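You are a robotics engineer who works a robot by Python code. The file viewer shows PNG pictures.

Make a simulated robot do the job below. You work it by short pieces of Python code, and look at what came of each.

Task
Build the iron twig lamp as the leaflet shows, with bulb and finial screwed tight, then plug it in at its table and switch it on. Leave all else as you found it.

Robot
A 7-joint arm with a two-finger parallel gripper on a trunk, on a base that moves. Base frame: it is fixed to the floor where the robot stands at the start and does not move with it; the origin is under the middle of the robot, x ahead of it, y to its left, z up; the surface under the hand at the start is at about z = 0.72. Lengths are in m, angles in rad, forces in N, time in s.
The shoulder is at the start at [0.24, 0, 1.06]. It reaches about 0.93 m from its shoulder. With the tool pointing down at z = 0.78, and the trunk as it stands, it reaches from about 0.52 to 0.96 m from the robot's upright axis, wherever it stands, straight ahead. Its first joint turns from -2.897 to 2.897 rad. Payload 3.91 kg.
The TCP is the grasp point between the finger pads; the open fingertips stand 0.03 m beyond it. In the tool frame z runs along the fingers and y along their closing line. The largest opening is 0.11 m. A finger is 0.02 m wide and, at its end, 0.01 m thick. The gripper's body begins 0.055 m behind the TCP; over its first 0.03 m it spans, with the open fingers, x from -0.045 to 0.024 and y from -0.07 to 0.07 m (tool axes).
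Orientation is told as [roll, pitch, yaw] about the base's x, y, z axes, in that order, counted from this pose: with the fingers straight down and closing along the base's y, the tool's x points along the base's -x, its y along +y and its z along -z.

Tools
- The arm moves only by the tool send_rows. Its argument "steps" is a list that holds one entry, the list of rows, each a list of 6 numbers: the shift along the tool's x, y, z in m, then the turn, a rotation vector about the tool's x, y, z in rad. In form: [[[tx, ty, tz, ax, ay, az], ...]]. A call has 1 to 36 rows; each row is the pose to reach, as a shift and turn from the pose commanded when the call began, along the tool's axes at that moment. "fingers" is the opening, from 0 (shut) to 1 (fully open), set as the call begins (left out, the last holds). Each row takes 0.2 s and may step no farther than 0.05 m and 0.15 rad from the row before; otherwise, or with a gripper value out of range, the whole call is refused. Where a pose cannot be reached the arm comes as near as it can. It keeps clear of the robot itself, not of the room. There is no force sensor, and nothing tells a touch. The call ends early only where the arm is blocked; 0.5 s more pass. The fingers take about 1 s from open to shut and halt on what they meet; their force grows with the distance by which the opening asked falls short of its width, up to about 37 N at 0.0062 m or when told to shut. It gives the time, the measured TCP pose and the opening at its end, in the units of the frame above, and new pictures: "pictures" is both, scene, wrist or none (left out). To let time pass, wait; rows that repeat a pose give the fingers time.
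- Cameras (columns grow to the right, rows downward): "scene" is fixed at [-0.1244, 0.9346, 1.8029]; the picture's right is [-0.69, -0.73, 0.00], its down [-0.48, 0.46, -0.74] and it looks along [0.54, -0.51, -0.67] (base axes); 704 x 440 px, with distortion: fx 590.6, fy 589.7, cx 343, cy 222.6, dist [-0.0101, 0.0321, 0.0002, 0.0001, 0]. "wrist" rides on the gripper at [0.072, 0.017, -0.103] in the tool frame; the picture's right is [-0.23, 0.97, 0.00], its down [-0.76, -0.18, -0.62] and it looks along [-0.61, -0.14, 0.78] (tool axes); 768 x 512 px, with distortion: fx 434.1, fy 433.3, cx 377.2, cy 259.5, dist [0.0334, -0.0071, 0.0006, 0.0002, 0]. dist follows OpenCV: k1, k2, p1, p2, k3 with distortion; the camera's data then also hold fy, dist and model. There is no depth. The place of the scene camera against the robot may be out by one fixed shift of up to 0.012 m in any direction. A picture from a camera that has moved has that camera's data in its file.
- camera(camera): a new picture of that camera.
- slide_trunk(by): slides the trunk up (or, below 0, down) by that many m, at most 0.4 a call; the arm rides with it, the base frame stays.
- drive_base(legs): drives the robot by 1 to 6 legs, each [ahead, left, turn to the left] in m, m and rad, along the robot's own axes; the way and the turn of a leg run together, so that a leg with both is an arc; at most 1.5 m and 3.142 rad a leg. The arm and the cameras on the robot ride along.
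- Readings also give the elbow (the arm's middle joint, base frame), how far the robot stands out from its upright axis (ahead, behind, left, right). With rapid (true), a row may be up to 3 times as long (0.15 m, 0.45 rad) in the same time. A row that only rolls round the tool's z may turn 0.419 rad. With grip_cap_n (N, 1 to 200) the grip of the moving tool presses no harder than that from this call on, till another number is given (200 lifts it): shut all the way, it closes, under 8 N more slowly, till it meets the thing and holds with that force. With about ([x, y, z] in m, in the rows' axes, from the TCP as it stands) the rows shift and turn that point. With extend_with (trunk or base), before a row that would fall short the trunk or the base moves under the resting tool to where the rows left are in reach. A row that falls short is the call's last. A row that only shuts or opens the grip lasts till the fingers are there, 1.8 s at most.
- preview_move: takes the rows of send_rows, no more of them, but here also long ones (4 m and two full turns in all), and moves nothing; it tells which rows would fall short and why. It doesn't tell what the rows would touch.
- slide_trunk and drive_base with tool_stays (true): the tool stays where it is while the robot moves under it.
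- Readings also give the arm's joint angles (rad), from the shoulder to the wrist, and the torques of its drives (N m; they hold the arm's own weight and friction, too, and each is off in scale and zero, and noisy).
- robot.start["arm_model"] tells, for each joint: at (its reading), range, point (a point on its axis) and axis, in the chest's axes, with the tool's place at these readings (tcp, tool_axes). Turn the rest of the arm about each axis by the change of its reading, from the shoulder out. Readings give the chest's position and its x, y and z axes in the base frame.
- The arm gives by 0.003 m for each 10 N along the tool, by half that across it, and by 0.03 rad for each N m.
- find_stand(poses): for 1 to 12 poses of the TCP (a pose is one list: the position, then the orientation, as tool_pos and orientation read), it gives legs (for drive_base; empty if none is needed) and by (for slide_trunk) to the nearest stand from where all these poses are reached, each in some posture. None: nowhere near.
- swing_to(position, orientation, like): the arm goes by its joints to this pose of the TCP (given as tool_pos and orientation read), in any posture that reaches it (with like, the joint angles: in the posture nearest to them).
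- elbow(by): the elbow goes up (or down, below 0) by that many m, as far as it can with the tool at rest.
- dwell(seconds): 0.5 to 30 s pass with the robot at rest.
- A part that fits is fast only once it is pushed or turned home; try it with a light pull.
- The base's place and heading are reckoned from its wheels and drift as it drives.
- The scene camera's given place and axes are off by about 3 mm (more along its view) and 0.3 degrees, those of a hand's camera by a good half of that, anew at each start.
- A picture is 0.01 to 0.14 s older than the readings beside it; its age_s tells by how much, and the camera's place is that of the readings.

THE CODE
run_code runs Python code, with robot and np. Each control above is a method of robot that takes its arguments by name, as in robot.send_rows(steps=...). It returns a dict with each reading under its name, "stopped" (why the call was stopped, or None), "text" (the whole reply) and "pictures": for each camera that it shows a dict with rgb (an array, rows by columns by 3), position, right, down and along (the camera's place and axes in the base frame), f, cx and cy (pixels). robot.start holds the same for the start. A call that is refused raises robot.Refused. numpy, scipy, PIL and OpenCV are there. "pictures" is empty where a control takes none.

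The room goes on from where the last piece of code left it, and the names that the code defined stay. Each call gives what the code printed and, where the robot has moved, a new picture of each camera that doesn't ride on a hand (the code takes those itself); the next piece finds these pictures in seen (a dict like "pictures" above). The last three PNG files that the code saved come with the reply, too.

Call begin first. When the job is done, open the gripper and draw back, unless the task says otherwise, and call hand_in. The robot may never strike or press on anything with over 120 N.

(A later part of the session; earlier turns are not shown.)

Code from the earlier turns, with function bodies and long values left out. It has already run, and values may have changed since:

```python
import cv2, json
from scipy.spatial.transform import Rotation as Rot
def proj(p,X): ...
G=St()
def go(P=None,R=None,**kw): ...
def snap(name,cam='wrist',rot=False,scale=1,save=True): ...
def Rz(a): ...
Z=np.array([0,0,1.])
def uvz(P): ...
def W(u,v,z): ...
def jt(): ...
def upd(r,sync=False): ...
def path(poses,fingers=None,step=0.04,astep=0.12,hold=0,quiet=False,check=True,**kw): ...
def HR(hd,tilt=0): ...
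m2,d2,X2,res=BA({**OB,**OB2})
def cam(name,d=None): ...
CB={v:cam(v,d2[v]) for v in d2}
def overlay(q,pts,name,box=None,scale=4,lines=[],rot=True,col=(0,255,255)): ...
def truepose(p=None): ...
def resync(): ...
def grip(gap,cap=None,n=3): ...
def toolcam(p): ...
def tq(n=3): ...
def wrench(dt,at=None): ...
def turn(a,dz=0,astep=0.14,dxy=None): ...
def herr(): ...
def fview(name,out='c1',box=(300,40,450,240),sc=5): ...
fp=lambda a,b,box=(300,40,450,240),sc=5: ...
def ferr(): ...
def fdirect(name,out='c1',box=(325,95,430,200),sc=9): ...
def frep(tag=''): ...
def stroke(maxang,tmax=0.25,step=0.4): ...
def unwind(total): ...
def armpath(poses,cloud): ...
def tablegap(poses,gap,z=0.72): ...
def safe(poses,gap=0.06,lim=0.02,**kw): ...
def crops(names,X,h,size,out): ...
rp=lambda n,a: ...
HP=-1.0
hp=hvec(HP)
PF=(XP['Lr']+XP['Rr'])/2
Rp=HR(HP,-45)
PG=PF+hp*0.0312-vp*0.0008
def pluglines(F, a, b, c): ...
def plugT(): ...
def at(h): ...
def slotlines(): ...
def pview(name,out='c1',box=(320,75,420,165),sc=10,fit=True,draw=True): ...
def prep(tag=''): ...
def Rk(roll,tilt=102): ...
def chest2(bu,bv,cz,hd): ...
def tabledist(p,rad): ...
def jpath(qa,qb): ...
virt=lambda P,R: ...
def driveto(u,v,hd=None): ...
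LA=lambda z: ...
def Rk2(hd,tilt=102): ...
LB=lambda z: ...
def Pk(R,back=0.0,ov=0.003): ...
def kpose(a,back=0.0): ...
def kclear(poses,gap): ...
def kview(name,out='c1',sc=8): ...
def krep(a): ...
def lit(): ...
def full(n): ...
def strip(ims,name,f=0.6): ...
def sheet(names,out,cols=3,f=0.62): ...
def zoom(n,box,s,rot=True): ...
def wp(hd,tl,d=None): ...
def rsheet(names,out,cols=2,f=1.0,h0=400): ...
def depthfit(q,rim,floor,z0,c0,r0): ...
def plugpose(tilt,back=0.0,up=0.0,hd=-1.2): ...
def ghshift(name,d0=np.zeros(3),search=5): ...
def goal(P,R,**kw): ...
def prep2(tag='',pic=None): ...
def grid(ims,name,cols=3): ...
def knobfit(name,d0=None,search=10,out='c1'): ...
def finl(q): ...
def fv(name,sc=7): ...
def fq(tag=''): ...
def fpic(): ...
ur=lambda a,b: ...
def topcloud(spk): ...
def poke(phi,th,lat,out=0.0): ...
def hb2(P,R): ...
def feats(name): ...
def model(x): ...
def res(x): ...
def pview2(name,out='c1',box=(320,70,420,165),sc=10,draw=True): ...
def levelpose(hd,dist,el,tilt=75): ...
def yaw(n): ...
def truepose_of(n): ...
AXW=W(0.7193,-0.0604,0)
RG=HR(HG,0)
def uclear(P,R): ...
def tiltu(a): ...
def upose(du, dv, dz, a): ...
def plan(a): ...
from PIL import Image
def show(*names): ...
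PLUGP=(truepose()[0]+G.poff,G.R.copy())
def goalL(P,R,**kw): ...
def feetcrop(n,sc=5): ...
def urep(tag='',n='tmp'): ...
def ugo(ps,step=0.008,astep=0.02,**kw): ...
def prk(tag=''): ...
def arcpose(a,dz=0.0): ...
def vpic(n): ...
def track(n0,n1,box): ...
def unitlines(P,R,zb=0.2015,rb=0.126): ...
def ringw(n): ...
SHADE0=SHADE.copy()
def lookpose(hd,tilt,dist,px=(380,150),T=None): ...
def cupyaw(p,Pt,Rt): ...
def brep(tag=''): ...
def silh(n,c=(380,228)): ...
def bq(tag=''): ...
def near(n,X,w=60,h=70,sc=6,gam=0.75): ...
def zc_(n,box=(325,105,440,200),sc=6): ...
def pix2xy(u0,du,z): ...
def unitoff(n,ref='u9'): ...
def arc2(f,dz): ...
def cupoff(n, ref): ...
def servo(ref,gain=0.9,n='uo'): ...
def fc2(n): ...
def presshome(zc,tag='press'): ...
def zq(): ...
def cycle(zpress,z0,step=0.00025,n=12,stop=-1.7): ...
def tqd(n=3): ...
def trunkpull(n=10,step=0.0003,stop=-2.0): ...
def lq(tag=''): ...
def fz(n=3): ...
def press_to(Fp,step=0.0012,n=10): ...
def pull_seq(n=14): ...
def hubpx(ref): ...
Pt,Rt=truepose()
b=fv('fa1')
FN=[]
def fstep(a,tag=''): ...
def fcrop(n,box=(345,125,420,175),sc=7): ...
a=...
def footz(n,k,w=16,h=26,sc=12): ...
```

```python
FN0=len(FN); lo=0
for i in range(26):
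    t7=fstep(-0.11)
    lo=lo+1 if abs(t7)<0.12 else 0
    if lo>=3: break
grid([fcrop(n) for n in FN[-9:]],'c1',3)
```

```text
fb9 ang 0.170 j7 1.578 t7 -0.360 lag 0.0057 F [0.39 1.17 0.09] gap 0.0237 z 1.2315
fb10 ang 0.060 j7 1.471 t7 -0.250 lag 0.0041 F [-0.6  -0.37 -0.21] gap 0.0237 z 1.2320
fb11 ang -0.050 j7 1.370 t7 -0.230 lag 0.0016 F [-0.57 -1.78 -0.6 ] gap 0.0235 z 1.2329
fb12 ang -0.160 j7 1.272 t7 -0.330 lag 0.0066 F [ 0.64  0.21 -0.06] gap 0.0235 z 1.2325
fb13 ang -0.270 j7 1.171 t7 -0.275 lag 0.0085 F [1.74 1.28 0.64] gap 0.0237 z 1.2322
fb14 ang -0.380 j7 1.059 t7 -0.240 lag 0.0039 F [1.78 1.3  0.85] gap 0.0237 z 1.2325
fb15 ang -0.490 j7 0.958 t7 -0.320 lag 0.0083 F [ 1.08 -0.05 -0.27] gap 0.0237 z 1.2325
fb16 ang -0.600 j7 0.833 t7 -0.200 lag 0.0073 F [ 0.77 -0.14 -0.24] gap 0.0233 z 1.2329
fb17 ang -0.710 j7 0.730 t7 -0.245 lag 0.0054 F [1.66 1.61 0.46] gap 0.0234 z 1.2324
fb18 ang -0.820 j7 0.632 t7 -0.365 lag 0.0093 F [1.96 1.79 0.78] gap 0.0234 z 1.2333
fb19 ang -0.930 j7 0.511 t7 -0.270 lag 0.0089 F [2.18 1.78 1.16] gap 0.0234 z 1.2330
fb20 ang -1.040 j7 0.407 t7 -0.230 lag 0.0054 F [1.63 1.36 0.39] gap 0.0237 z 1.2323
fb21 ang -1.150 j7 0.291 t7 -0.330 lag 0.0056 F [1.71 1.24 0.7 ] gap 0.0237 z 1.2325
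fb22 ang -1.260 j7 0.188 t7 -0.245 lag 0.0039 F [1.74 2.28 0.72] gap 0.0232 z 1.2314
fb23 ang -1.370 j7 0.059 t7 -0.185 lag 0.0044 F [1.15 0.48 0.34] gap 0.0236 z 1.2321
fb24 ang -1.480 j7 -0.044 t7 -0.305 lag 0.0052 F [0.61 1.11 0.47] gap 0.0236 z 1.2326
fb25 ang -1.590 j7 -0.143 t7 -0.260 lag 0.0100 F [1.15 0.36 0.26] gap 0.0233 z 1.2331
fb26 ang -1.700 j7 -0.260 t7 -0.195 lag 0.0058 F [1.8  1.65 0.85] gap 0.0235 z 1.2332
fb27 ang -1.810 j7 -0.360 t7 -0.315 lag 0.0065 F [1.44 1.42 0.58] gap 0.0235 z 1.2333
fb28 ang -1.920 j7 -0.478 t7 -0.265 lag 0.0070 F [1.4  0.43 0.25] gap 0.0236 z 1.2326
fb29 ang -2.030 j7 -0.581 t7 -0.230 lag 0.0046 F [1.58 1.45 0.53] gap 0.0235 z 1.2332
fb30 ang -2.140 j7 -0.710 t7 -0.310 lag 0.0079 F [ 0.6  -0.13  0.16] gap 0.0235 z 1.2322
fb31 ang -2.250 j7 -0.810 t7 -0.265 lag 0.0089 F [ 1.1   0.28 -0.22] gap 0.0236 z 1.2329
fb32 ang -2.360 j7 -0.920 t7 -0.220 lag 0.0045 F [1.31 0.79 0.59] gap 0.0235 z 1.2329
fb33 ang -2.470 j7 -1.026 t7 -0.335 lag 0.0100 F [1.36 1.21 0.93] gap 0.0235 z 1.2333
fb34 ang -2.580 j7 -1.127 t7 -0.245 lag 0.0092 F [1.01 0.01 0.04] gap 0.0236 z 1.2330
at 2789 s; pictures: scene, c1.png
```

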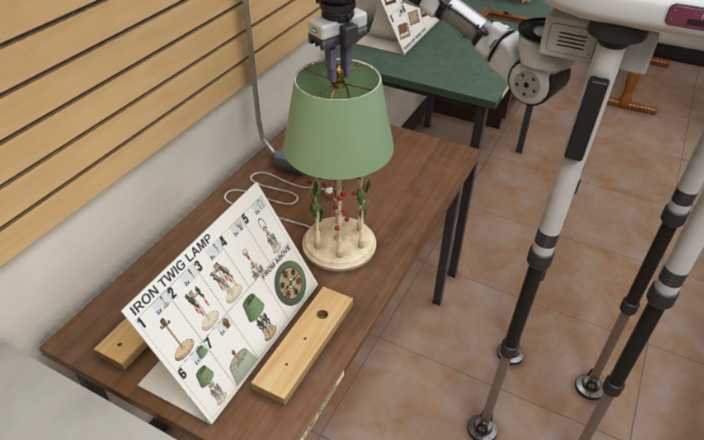

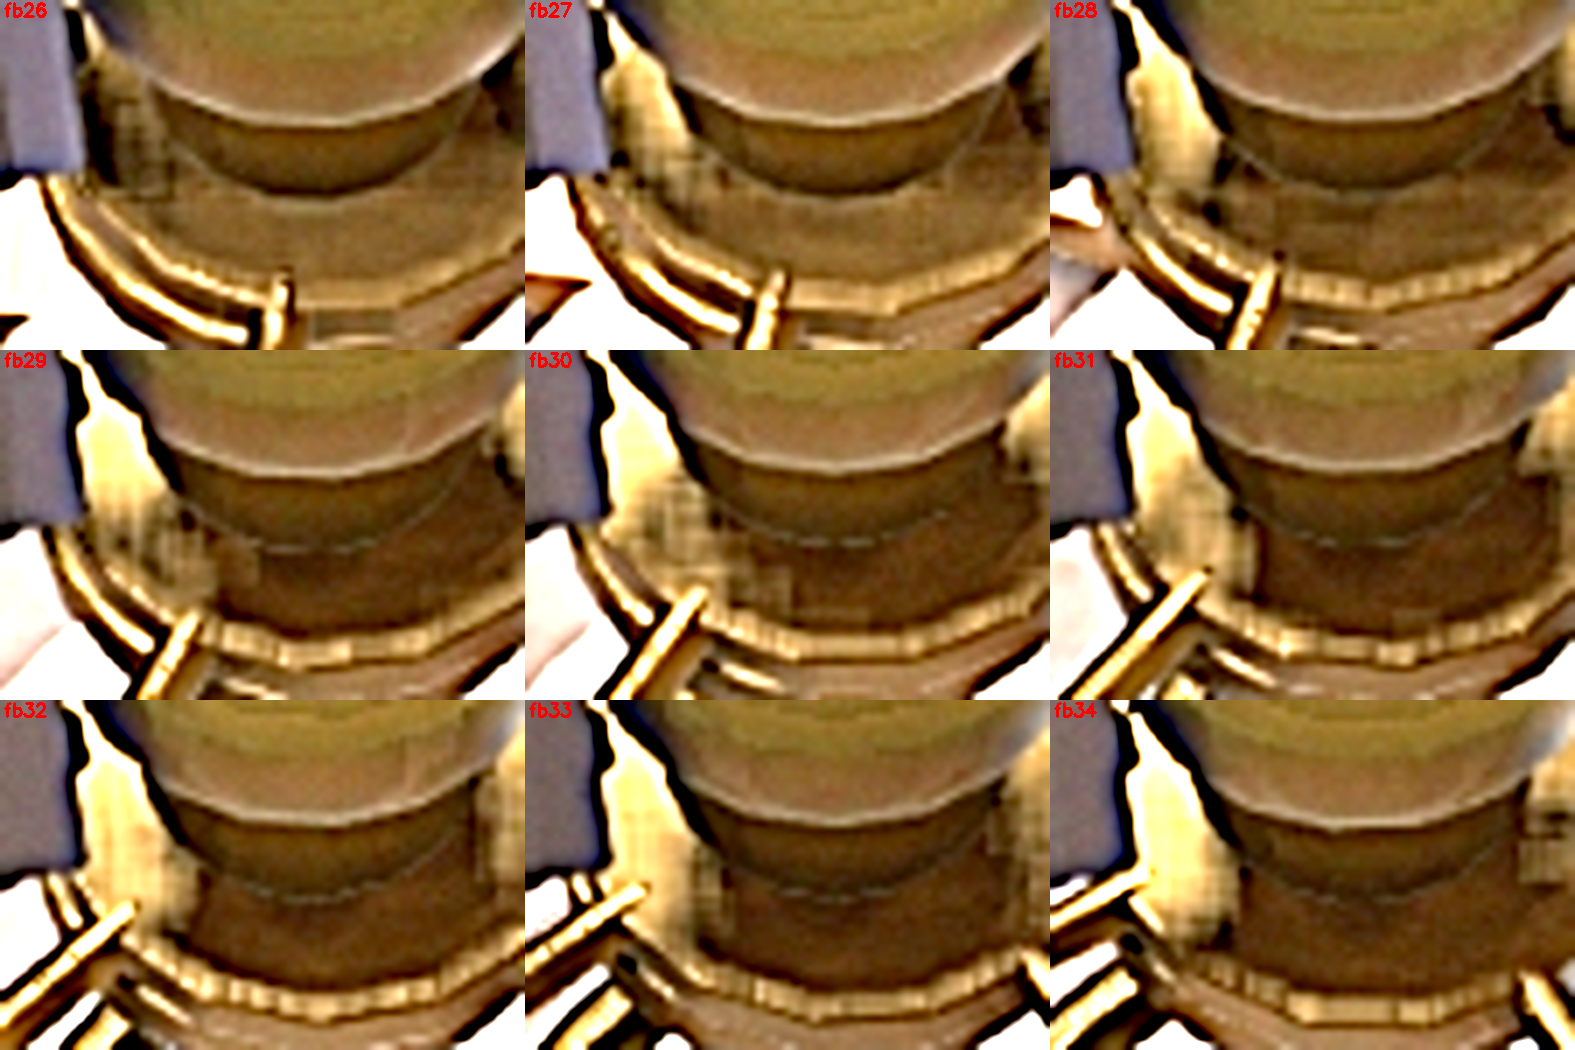

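```python
grip(0.032,n=3); turn(0.01); G.ang+=0.01; Pt,Rt=truepose(); go(G.P+Z*(1.2355-Pt[2]),hold=2,quiet=True); G.t0=tq(3); grip(0.0,n=5)
for i in range(8):
    go(G.P-Z*0.0012,hold=1,quiet=True); F=wrench(tq(2)-G.t0)
    if F[2]>11: break
print(F[:3]); N1=len(FN); fstep(0)
for a in (0.008,0.008,0.008,0.04,0.055,0.055,0.055,0.055): fstep(a)
grid([fcrop(n) for n in FN[N1:]],'c1',3)
```

```text
gap asked 0.032 got 0.0326 None
gap asked 0.0 got 0.0233 None
[-0.27 -0.95 13.75]
fb35 ang -2.570 j7 -1.133 t7 -0.035 lag -0.0018 F [-0.23 -0.99 13.84] gap 0.0233 z 1.2334
fb36 ang -2.562 j7 -1.124 t7 0.020 lag -0.0002 F [ 0.34 -1.88 13.67] gap 0.0233 z 1.2336
fb37 ang -2.554 j7 -1.117 t7 0.040 lag -0.0009 F [-0.22 -1.81 13.35] gap 0.0233 z 1.2341
fb38 ang -2.546 j7 -1.110 t7 0.055 lag -0.0014 F [-0.38 -1.14 13.7 ] gap 0.0233 z 1.2340
fb39 ang -2.506 j7 -1.073 t7 0.065 lag -0.0021 F [-0.42 -0.88 13.69] gap 0.0233 z 1.2330
fb40 ang -2.451 j7 -1.016 t7 0.075 lag 0.0020 F [-0.51 -1.11 13.94] gap 0.0233 z 1.2342
fb41 ang -2.396 j7 -0.967 t7 0.055 lag -0.0011 F [-0.9  -1.02 14.16] gap 0.0233 z 1.2339
fb42 ang -2.341 j7 -0.922 t7 0.085 lag -0.0014 F [-1.06 -1.29 13.31] gap 0.0233 z 1.2334
fb43 ang -2.286 j7 -0.867 t7 0.100 lag -0.0012 F [-1.07 -1.69 13.32] gap 0.0233 z 1.2337
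at 2809 s; pictures: scene, c1.png
```

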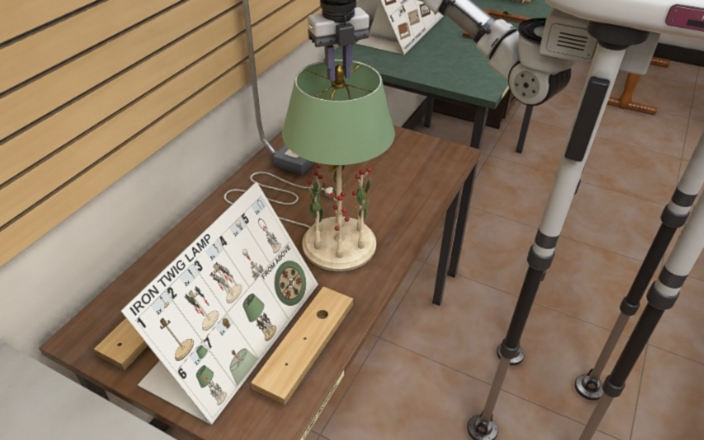

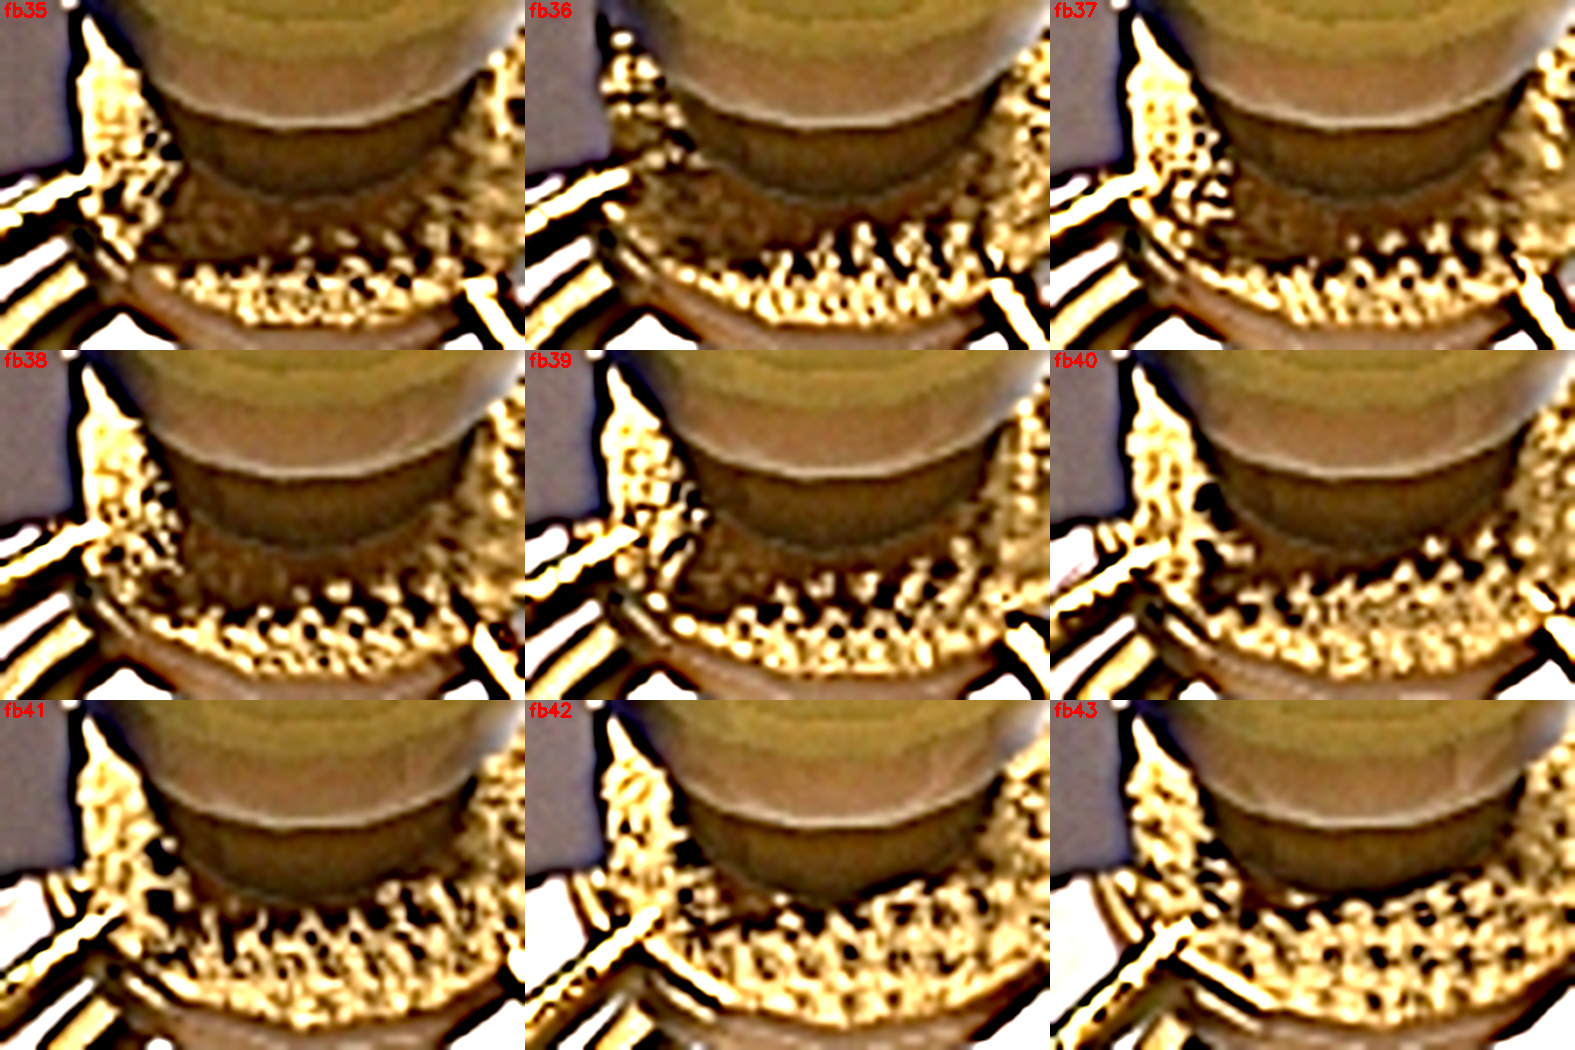

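```python
A0=-2.57; N2=len(FN)
for i in range(20):
    t7=fstep(0.05)
    if t7>0.24: break
print('turned since stall %.2f'%(G.ang-A0))
grid([fcrop(n) for n in FN[N2:][-9:]],'c1',3)
```

```text
fb44 ang -2.236 j7 -0.829 t7 0.265 lag -0.0075 F [-1.38 -2.66 12.83] gap 0.0232 z 1.2335
turned since stall 0.33
at 2810 s; pictures: scene, c1.png
```

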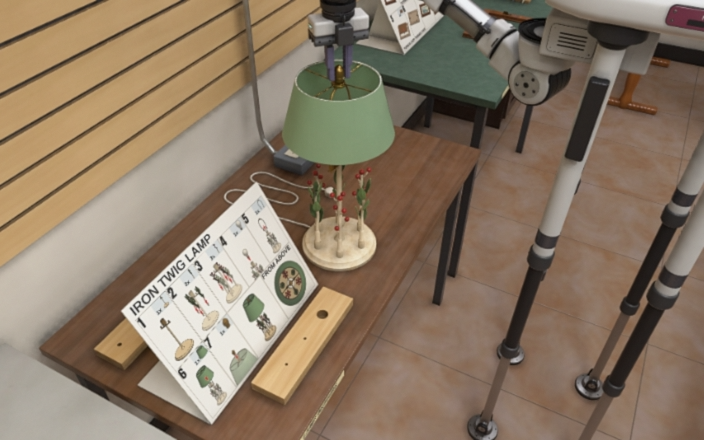

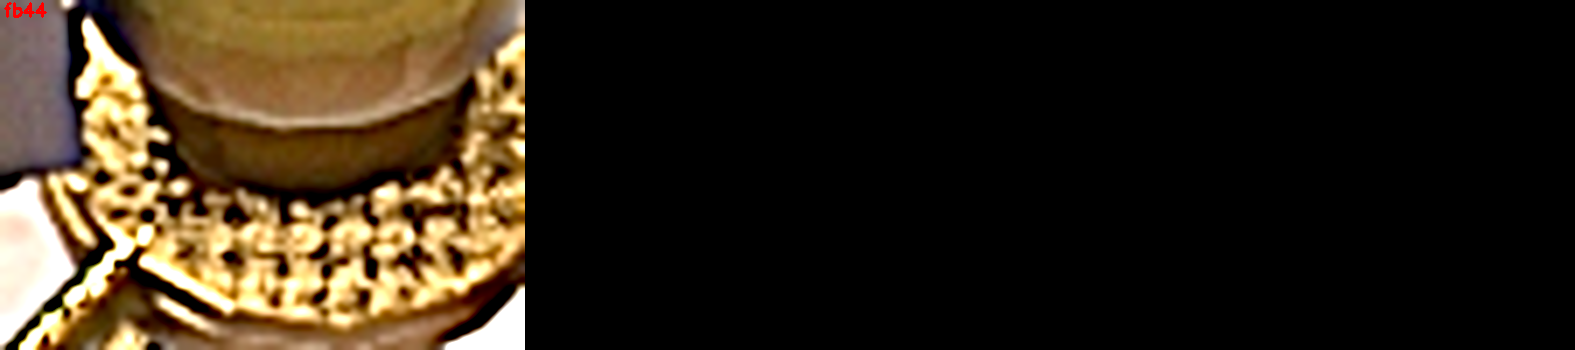

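```python
N3=len(FN)
for a in (0.006,0.006,0.02,0.05,0.05,0.05,0.05,0.05): fstep(a)
grid([fcrop(n) for n in FN[N3-1:]],'c1',3)
```

```text
fb45 ang -2.230 j7 -0.819 t7 0.275 lag -0.0047 F [-1.28 -2.65 12.99] gap 0.0235 z 1.2340
fb46 ang -2.224 j7 -0.817 t7 0.260 lag -0.0095 F [-1.4  -2.45 13.01] gap 0.0235 z 1.2340
fb47 ang -2.204 j7 -0.801 t7 0.240 lag -0.0100 F [-1.41 -2.72 12.69] gap 0.0237 z 1.2338
fb48 ang -2.154 j7 -0.747 t7 0.150 lag -0.0053 F [-1.78 -2.54 10.85] gap 0.0233 z 1.2325
fb49 ang -2.104 j7 -0.700 t7 0.215 lag -0.0058 F [-1.94 -1.99 10.91] gap 0.0233 z 1.2316
fb50 ang -2.054 j7 -0.654 t7 0.315 lag -0.0044 F [-1.84 -3.   10.09] gap 0.0233 z 1.2321
fb51 ang -2.004 j7 -0.611 t7 0.360 lag -0.0115 F [-1.6  -1.95  9.74] gap 0.0233 z 1.2318
fb52 ang -1.954 j7 -0.562 t7 0.320 lag -0.0075 F [-1.96 -1.83  8.14] gap 0.0233 z 1.2324
at 2820 s; pictures: scene, c1.png
```

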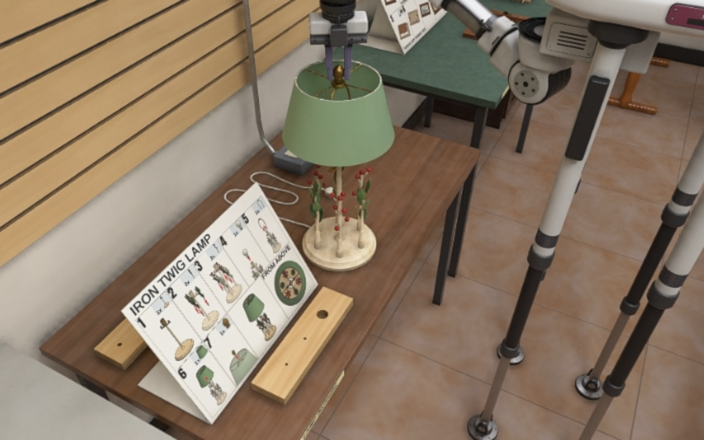

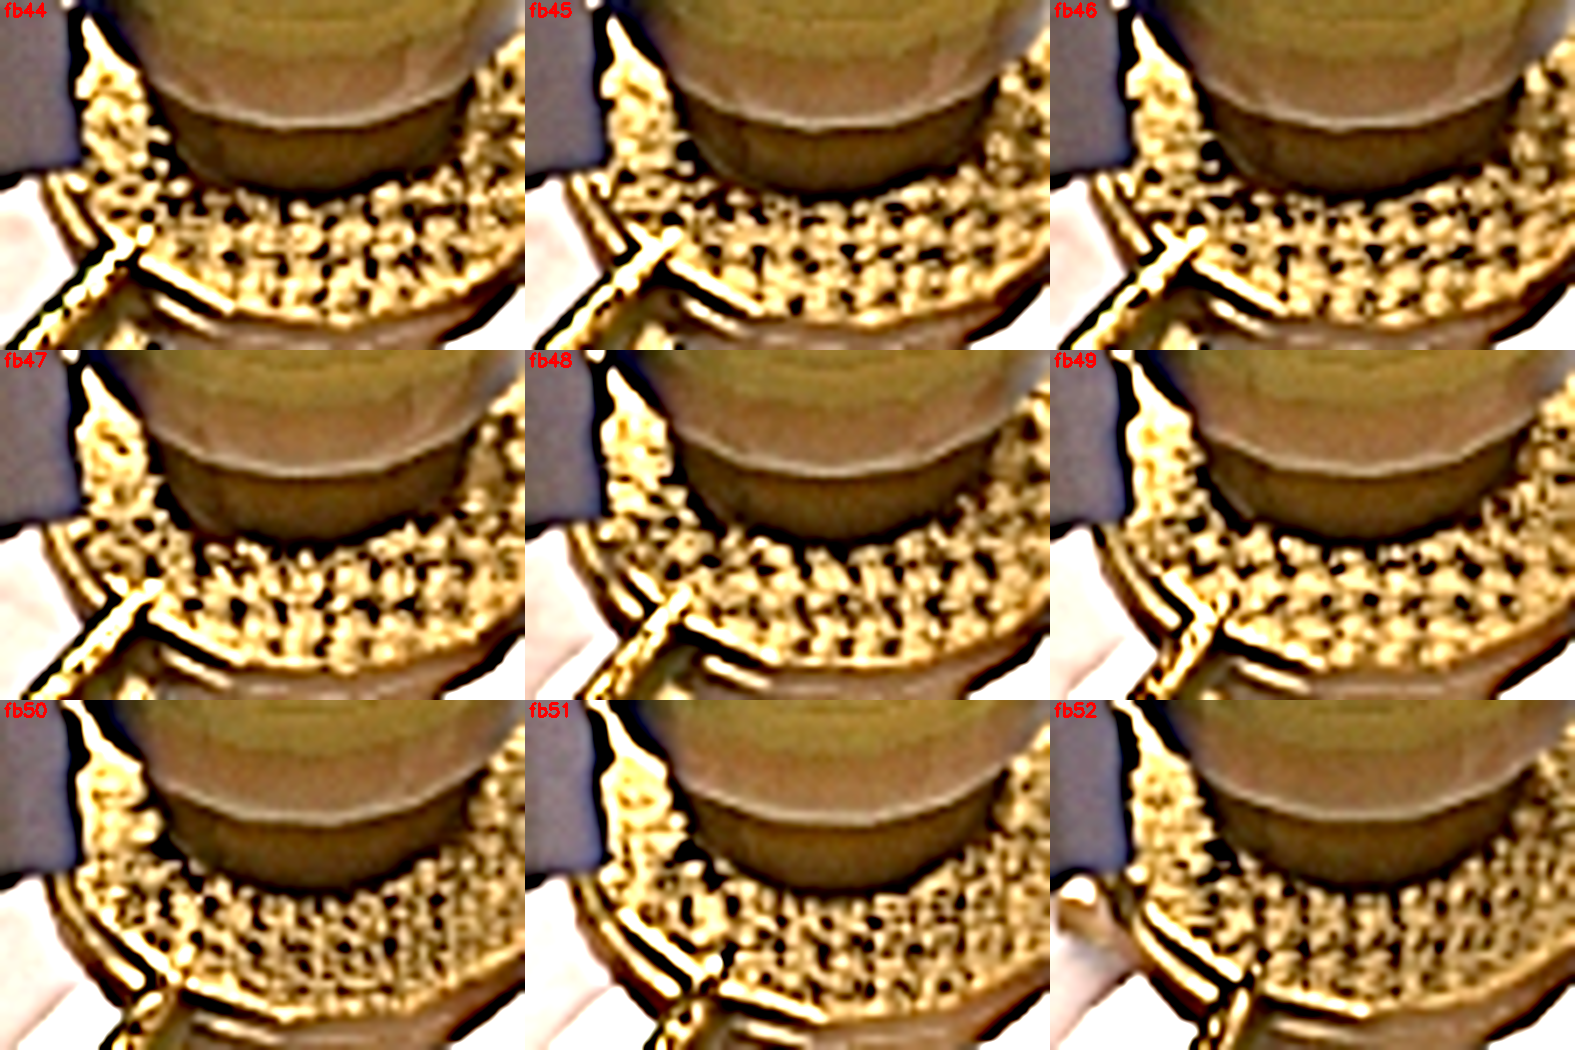

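```python
turn(-0.008); G.ang-=0.008
go(G.P+Z*0.002,step=0.001,hold=1,quiet=True); fstep(0)
grip(0.036,n=4); upd(robot.dwell(seconds=2)); fstep(0)
path([(G.P+Z*0.004,G.R),(G.P+Z*0.004,Rz(-1.0)@G.R),(G.P+Z*0.004,RG)],hold=2); jt()
snap('fc0',rot=True,scale=1.2); print(ringw('fc0')); s=snap('s42','scene',save=False)
Image.fromarray(np.hstack([np.array(Image.fromarray(G.pics[n]['rgb']).crop((275,45,405,200)).resize((650,775),Image.BICUBIC)) for n in ('now_s','s42')])).save('c1.png')
```

```text
fb53 ang -1.962 j7 -0.564 t7 0.045 lag -0.0012 F [-2.38 -2.35  2.3 ] gap 0.0233 z 1.2325
gap asked 0.036 got 0.0364 None
fb54 ang -1.962 j7 -0.562 t7 -0.015 lag -0.0007 F [-2.27 -1.53 -1.27] gap 0.0364 z 1.2311
t=2829.7 pos [0.7023 0.1849 1.2356] ori [-0.002  0.001  0.465] gap 0.0364 err mm [ 1.8 -0.2  3.1] aerr [-0.002 -0.    -0.004] stop None
q [ 0.333  2.042 -1.237  1.707  2.098 -1.803  1.388] elbow uvz [ 0.6777 -0.3948  1.34  ] roll room [1.571, -4.363]
404
at 2830 s; pictures: scene, fc0.png, c1.png
```

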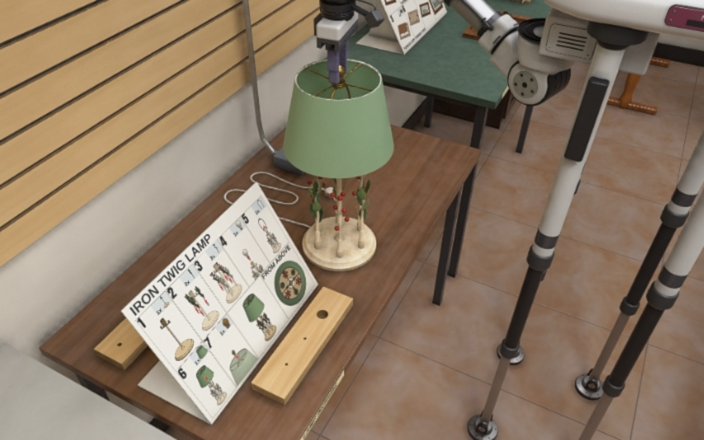

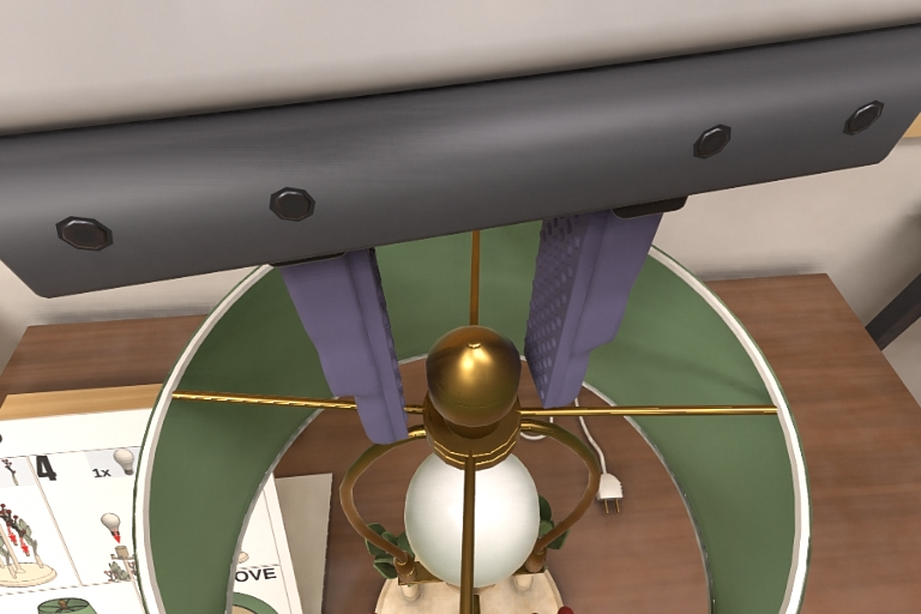

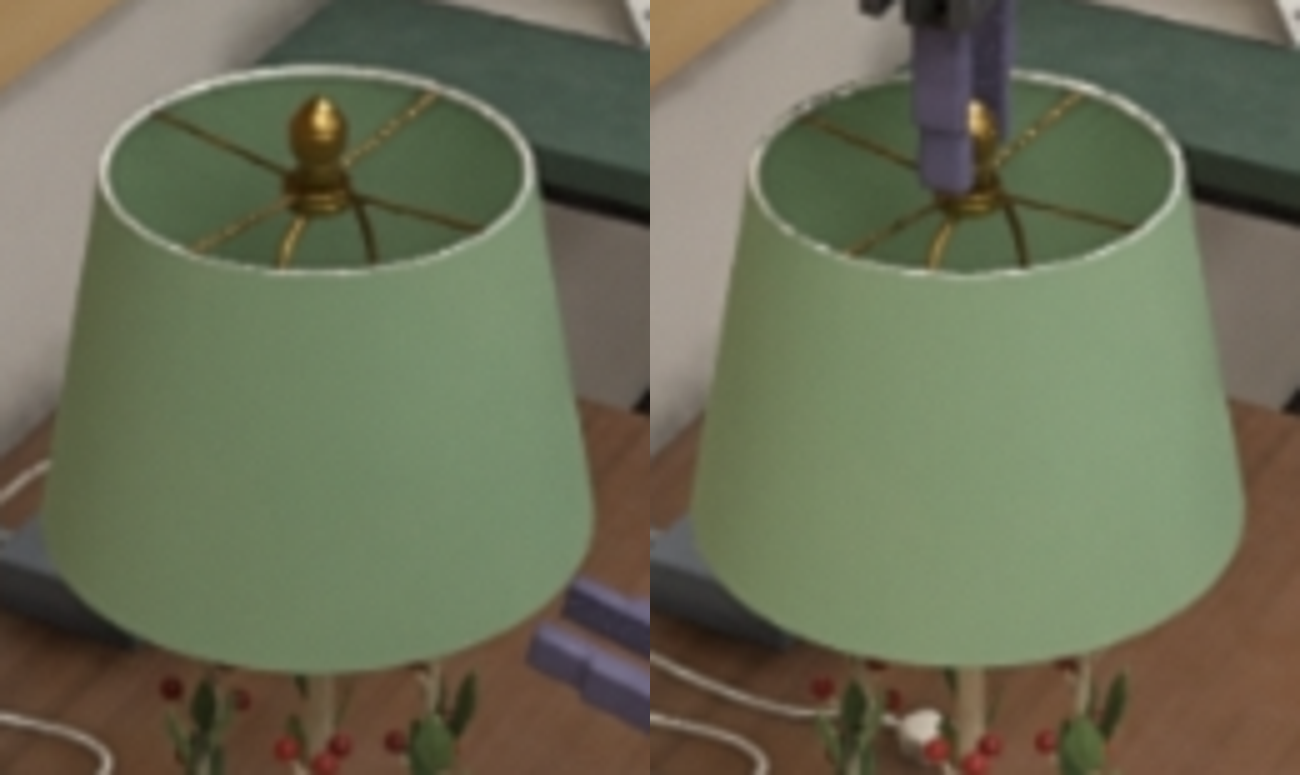

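```python
snap('tmp',save=False); d=track('useat','tmp',(352,122,410,150)); print(d)
go(G.P+G.R@np.array([0,pix2xy((381,136),d[0],0.04)[1],0]),hold=2,quiet=True)
def slipt(cp,ndown=2,nup=5):
    grip(0.030,n=3); go(np.r_[G.P[:2],G.P[2]+(1.2345-truepose()[0][2])],hold=2,quiet=True); t0=tq(4)
    f=lambda n=3: float(wrench(tq(n)-t0)[2])
    grip(0.0,cap=cp,n=10); snap('hp_',save=False); print('cap',cp,'grip %.1f'%f())
    for i in range(ndown):
        go(G.P-Z*0.0012,hold=1,quiet=True); print('  down %.1f'%f(),hubpx('hp_'))
    for i in range(nup):
        go(G.P+Z*0.0012,hold=1,quiet=True); print('  up %.1f'%f(4),hubpx('hp_'),'z %.4f'%truepose()[0][2])
slipt(1.35)
```

```text
(array([-2.5, -0.5]), 0.94)
gap asked 0.03 got 0.0304 None
gap asked 0.0 got 0.025 None
cap 1.35 grip 0.0
  down 1.8 [0.25 1.62]
  down 1.5 [0.38 3.25]
  up -1.5 [0.25 2.38] z 1.2325
  up -1.5 [0.25 1.5 ] z 1.2338
  up -1.2 [ 0.12 -0.75] z 1.2355
  up -1.7 [ 0.   -1.75] z 1.2357
  up -1.4 [ 0.   -3.88] z 1.2378
at 2849 s; pictures: scene
```

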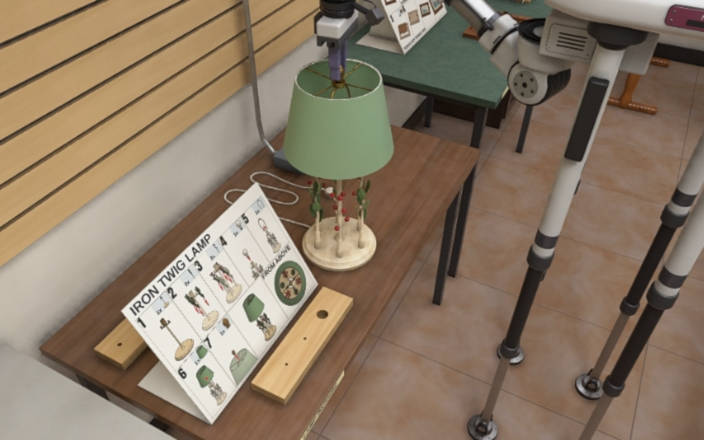

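```python
grip(0.030,n=3); go(np.r_[G.P[:2],G.P[2]+(1.2295-truepose()[0][2])],hold=2,quiet=True); t0=tq(4)
f=lambda n=3: float(wrench(tq(n)-t0)[2])
grip(0.0,cap=1.4,n=10); snap('hp_',save=False); last=0; 
for cp in (1.4,1.8,2.2,2.6,3.0,3.4,3.8,4.2):
    grip(0.0,cap=cp,n=3); snap('hp_',save=False); z0=truepose()[0][2]; out=[]
    for i in range(2):
        go(G.P+Z*0.0011,hold=1,quiet=True); out.append((round(f(4),1),hubpx('hp_')[1]))
    z1=truepose()[0][2]; print('cap',cp,out,'z %.4f %.4f'%(z0,z1))
    if (z1-z0>0.0012 and abs(out[-1][1])<0.5) or z1>1.2425: break
```

```text
gap asked 0.03 got 0.0298 None
gap asked 0.0 got 0.0244 None
gap asked 0.0 got 0.0244 None
cap 1.4 [(-2.2, np.float64(-1.38)), (-3.3, np.float64(-3.0))] z 1.2298 1.2324
gap asked 0.0 got 0.0244 None
cap 1.8 [(-3.5, np.float64(-1.62)), (-3.4, np.float64(-3.12))] z 1.2324 1.2343
gap asked 0.0 got 0.0244 None
cap 2.2 [(-3.8, np.float64(-1.62)), (-3.5, np.float64(-3.12))] z 1.2344 1.2361
gap asked 0.0 got 0.0244 None
cap 2.6 [(-3.6, np.float64(-1.5)), (-3.5, np.float64(-3.0))] z 1.2361 1.2386
gap asked 0.0 got 0.0247 None
cap 3.0 [(-2.8, np.float64(0.38)), (-2.6, np.float64(0.25))] z 1.2386 1.2409
at 2877 s; pictures: scene
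```

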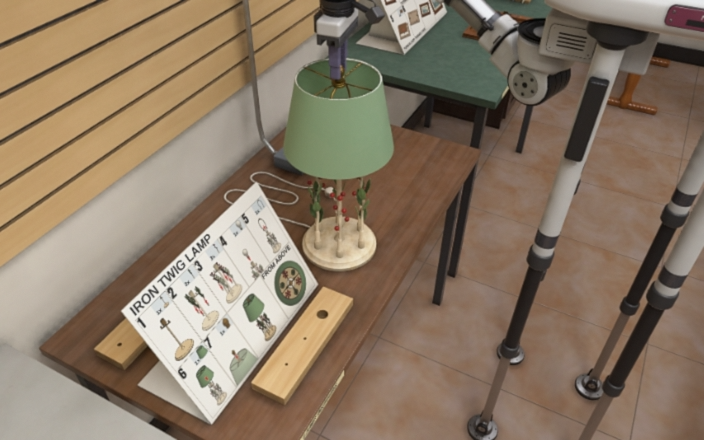

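```python
grip(0.0,cap=20,n=3)
for i in range(6):
    go(G.P-Z*0.001,hold=1,quiet=True); x=f(2); print(round(x,1))
    if x>1.5: break
grip(0.032,cap=200,n=3); go(np.r_[G.P[:2],G.P[2]+(1.2335-truepose()[0][2])],step=0.002,hold=2,quiet=True)
snap('tmp',save=False); d=track('useat','tmp',(352,122,410,150)); print(d)
G.t0=tq(3); grip(0.0,n=6); G.ang=0
go(G.P+Z*0.007,step=0.002,hold=1,quiet=True); print(wrench(tq(2)-G.t0)[:3]); go(G.P-Z*0.006,step=0.0015,hold=1,quiet=True)
for i in range(10):
    go(G.P-Z*0.0012,hold=1,quiet=True); F=wrench(tq(2)-G.t0); print(F[:3])
    if F[2]>13: break
N4=len(FN); fstep(0)
for a in (-0.02,-0.1,-0.1,-0.1,-0.1,-0.1,-0.1,-0.1,-0.1): 
    t7=fstep(a)
```

```text
gap asked 0.0 got 0.0239 None
-2.7
2.9
gap asked 0.032 got 0.0315 None
(array([-1.5 ,  0.75]), 0.96)
gap asked 0.0 got 0.0232 None
[-0.06 -0.15 -2.97]
[ 0.29  0.72 -1.6 ]
[0.67 0.07 3.56]
[0.75 0.48 6.49]
[1.45 1.22 9.53]
[ 1.39  1.   12.53]
[ 1.73  0.93 15.28]
fb55 ang 0.000 j7 1.393 t7 0.015 lag 0.0006 F [ 1.38  0.21 14.9 ] gap 0.0232 z 1.2335
fb56 ang -0.020 j7 1.381 t7 -0.085 lag 0.0050 F [ 1.65  1.64 16.09] gap 0.0232 z 1.2327
fb57 ang -0.120 j7 1.279 t7 -0.085 lag -0.0020 F [ 1.45  1.34 15.7 ] gap 0.0232 z 1.2332
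fb58 ang -0.220 j7 1.190 t7 -0.055 lag 0.0001 F [ 2.56  2.66 16.25] gap 0.0232 z 1.2333
fb59 ang -0.320 j7 1.100 t7 -0.030 lag -0.0007 F [ 2.78  2.46 15.64] gap 0.0232 z 1.2328
fb60 ang -0.420 j7 1.007 t7 -0.045 lag 0.0001 F [ 3.3   2.16 17.01] gap 0.0232 z 1.2324
fb61 ang -0.520 j7 0.911 t7 -0.005 lag 0.0002 F [ 3.52  2.92 15.99] gap 0.0232 z 1.2323
fb62 ang -0.620 j7 0.819 t7 -0.045 lag -0.0006 F [ 3.03  1.96 15.69] gap 0.0232 z 1.2329
fb63 ang -0.720 j7 0.726 t7 -0.055 lag 0.0007 F [ 4.04  3.19 16.67] gap 0.0232 z 1.2337
fb64 ang -0.820 j7 0.630 t7 0.015 lag 0.0011 F [ 4.35  3.65 16.39] gap 0.0232 z 1.2323
at 2908 s; pictures: scene
```

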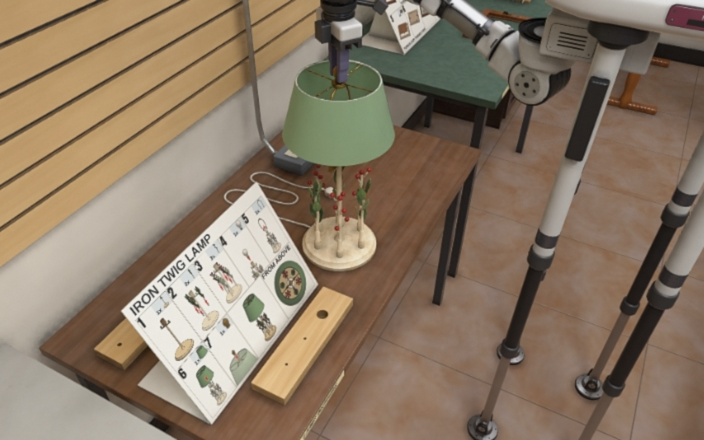

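```python
for a in (0.2,0.2,0.15,0.1,0.08,0.05,0.03,0.015,0.01,0.01,0.01):
    t7=fstep(a)
    if t7>0.3: break
for a in (0.03,0.05,0.05): fstep(a)
turn(-0.007); G.ang-=0.007; fstep(0)
for i in range(8):
    go(G.P+Z*0.001,hold=1,quiet=True); F=wrench(tq(2)-G.t0); print(F[:3])
    if F[2]<6: break
grip(0.04,n=4); upd(robot.dwell(seconds=3))
go(G.P+Z*0.03,RG,step=0.008,hold=2); snap('fc1',rot=True,scale=1.2)
s=snap('s43','scene',save=False)
Image.fromarray(np.hstack([np.array(Image.fromarray(G.pics[n]['rgb']).crop((275,45,405,200)).resize((650,775),Image.BICUBIC)) for n in ('now_s','s43')])).save('c1.png')
```

```text
fb65 ang -0.620 j7 0.820 t7 0.025 lag 0.0013 F [ 4.18  3.15 16.73] gap 0.0232 z 1.2329
fb66 ang -0.420 j7 0.998 t7 0.055 lag -0.0019 F [ 3.06  2.72 15.64] gap 0.0232 z 1.2338
fb67 ang -0.270 j7 1.145 t7 0.075 lag -0.0000 F [ 2.51  1.66 15.57] gap 0.0232 z 1.2333
fb68 ang -0.170 j7 1.230 t7 0.070 lag -0.0039 F [ 2.84  2.67 16.16] gap 0.0232 z 1.2332
fb69 ang -0.090 j7 1.309 t7 0.085 lag 0.0004 F [ 1.83  1.25 15.22] gap 0.0232 z 1.2332
fb70 ang -0.040 j7 1.353 t7 0.095 lag -0.0040 F [ 1.62  0.39 15.12] gap 0.0232 z 1.2332
fb71 ang -0.010 j7 1.382 t7 0.105 lag 0.0006 F [ 1.3   0.11 15.07] gap 0.0232 z 1.2326
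fb72 ang 0.005 j7 1.395 t7 0.105 lag -0.0027 F [ 1.65  0.79 15.43] gap 0.0232 z 1.2333
fb73 ang 0.015 j7 1.403 t7 0.110 lag -0.0029 F [ 1.73 -0.27 14.95] gap 0.0232 z 1.2329
fb74 ang 0.025 j7 1.407 t7 0.195 lag -0.0082 F [ 0.87 -0.44 14.56] gap 0.0232 z 1.2329
fb75 ang 0.035 j7 1.419 t7 0.170 lag -0.0059 F [ 1.12 -0.28 14.61] gap 0.0236 z 1.2325
fb76 ang 0.065 j7 1.447 t7 0.185 lag -0.0073 F [ 0.93 -0.1  14.16] gap 0.0236 z 1.2317
fb77 ang 0.115 j7 1.492 t7 0.200 lag -0.0093 F [ 0.1   0.73 14.53] gap 0.0236 z 1.2321
fb78 ang 0.165 j7 1.545 t7 0.325 lag -0.0110 F [ 1.17 -0.15 11.83] gap 0.0236 z 1.2317
fb79 ang 0.158 j7 1.545 t7 0.320 lag -0.0038 F [ 0.89 -0.78 11.33] gap 0.0236 z 1.2317
[ 0.84 -0.52  9.12]
[1.46 0.67 6.27]
[ 0.51 -0.36  3.95]
gap asked 0.04 got 0.0406 None
t=2935.9 pos [0.7025 0.1831 1.2604] ori [-0.002  0.005  0.467] gap 0.0406 err mm [ 1.6 -1.3  2.6] aerr [-0.004  0.004 -0.002] stop None
at 2936 s; pictures: scene, fc1.png, c1.png
```

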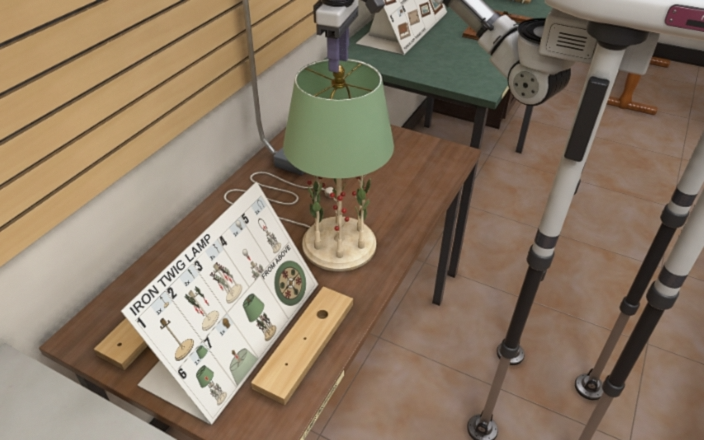

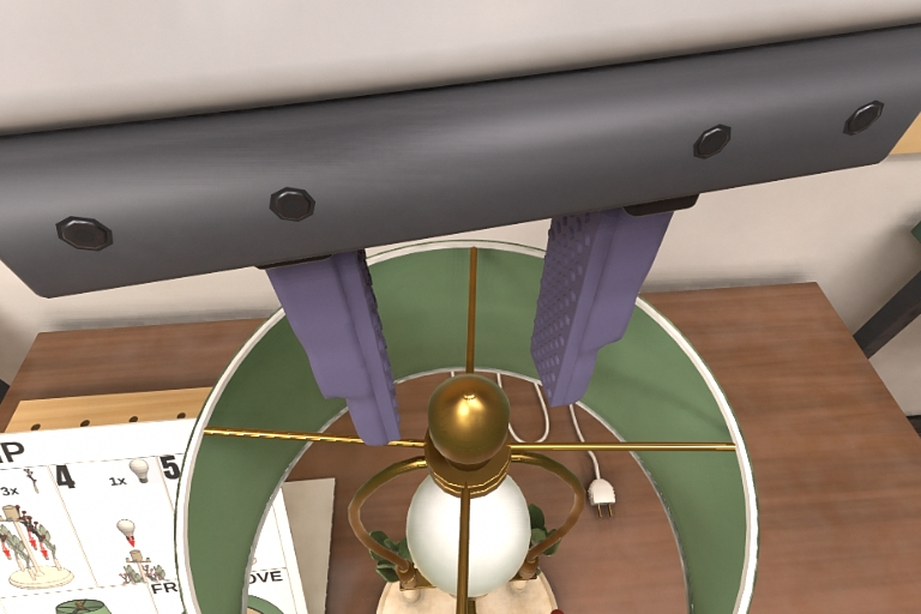

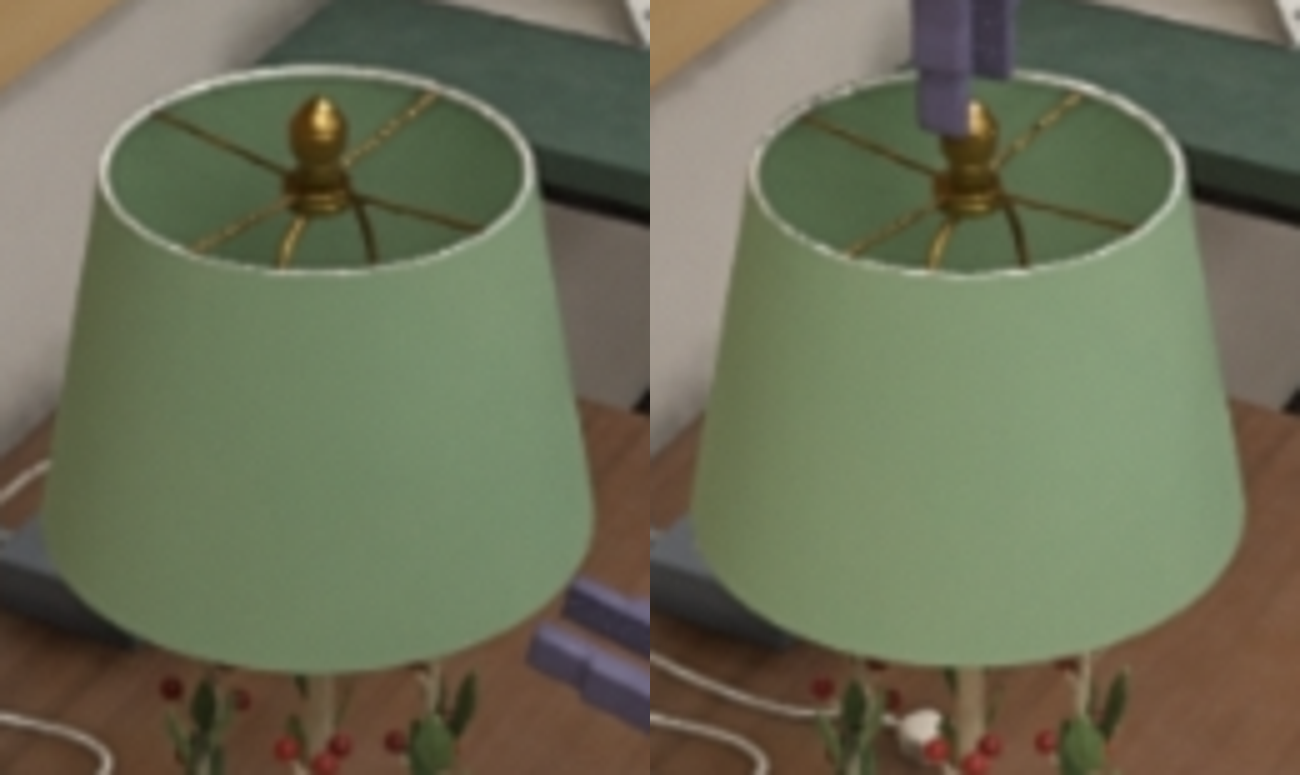

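```python
SHADE=SHADE0.copy(); print('ring',[ringw(n) for n in ('fb0','fb4','fa0','useat')])
grip(0.045)
go(G.P+Z*0.025,step=0.01,quiet=True)
safe([(W(0.74,-0.30,1.29),RG),(W(0.76,-0.38,1.20),HR(4,5)),(W(0.80,-0.42,1.0),HR(0,10))],gap=0.045,step=0.025,quiet=True); jt()
upd(robot.slide_trunk(by=float(1.14-G.r['chest position'][2]))); resync(); print(G.r['chest position'],uvz(G.P))
for P_,R_ in [(W(0.88,-0.33,0.88),HR(0,5)),(W(0.875,-0.25,0.82),HR(HP,-25)),(PG+Z*0.03,Rp)]:
    safe([(P_-G.poff,R_)],gap=0.045,step=0.02,astep=0.08,quiet=True); jt()
goal(PLUGP[0]+Z*0.008,Rp,step=0.008,hold=2)
Rn=HR(HP,-36); PIV=PF+hp*0.008-G.poff+(PLUGP[0]-PG)*[1,1,0]; Qr=Rn@G.R.T
go(PIV+Z*0.006+Qr@(G.P-PIV-Z*0.006),Rn,step=0.003,astep=0.04,hold=2); print(tablegap([(G.P,G.R)],0.045))
snap('t12',save=False)
Image.fromarray(np.hstack([overlay(toolcam(G.pics[n]),[],None,box=(290,80,450,250),scale=5,lines=plugT()) for n in ('t12','r13')])).save('c1.png')
```

```text
ring [np.int64(357), np.int64(402), np.int64(400), np.int64(396)]
gap asked 0.045 got 0.0454 None
hand 0.052->0.181 arm 0.179->0.201 table [0.33   0.3403 0.2487 0.2487 0.3484 0.3762]
q [ 1.302  1.602 -1.475  2.129  1.518 -1.529  0.833] elbow uvz [ 0.4977 -0.6646  1.1825] roll room [2.094, -3.84]
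[0.3593, -0.2234, 1.1376] [ 0.8016 -0.4229  0.9768]
hand 0.103->0.103 arm 0.116->0.116 table [0.2127 0.2189 0.1292 0.1292 0.2385 0.2635]
q [ 0.89   1.48  -1.632  1.792  1.4   -1.475  0.923] elbow uvz [ 0.6219 -0.5806  1.1051] roll room [2.094, -3.84]
hand 0.074->0.076 arm 0.108->0.117 table [0.1397 0.1326 0.0686 0.0686 0.203  0.2124]
q [ 0.517  1.353 -1.644  1.272  1.695 -1.735  0.806] elbow uvz [ 0.6897 -0.4688  1.0659] roll room [2.269, -3.665]
hand 0.080->0.105 arm 0.110->0.110 table [0.0821 0.0687 0.0319 0.0319 0.1613 0.1592]
q [ 0.3    1.265 -1.662  0.848  1.85  -1.943  0.641] elbow uvz [ 0.7072 -0.3935  1.0272] roll room [2.443, -3.665]
t=2951.0 pos [0.8909 0.067  0.7599] ori [0.007 0.776 0.31 ] gap 0.0454 err mm [-0.9  1.8  2.9] aerr [ 0.008 -0.007 -0.006] stop None
t=2952.3 pos [0.8871 0.0659 0.7636] ori [0.    0.626 0.31 ] gap 0.0454 err mm [-1.   1.9  3.3] aerr [ 0.001 -0.002 -0.002] stop None
[0.0707 0.06   0.0102 0.0102 0.1438 0.1469]
at 2952 s; pictures: scene, c1.png
```

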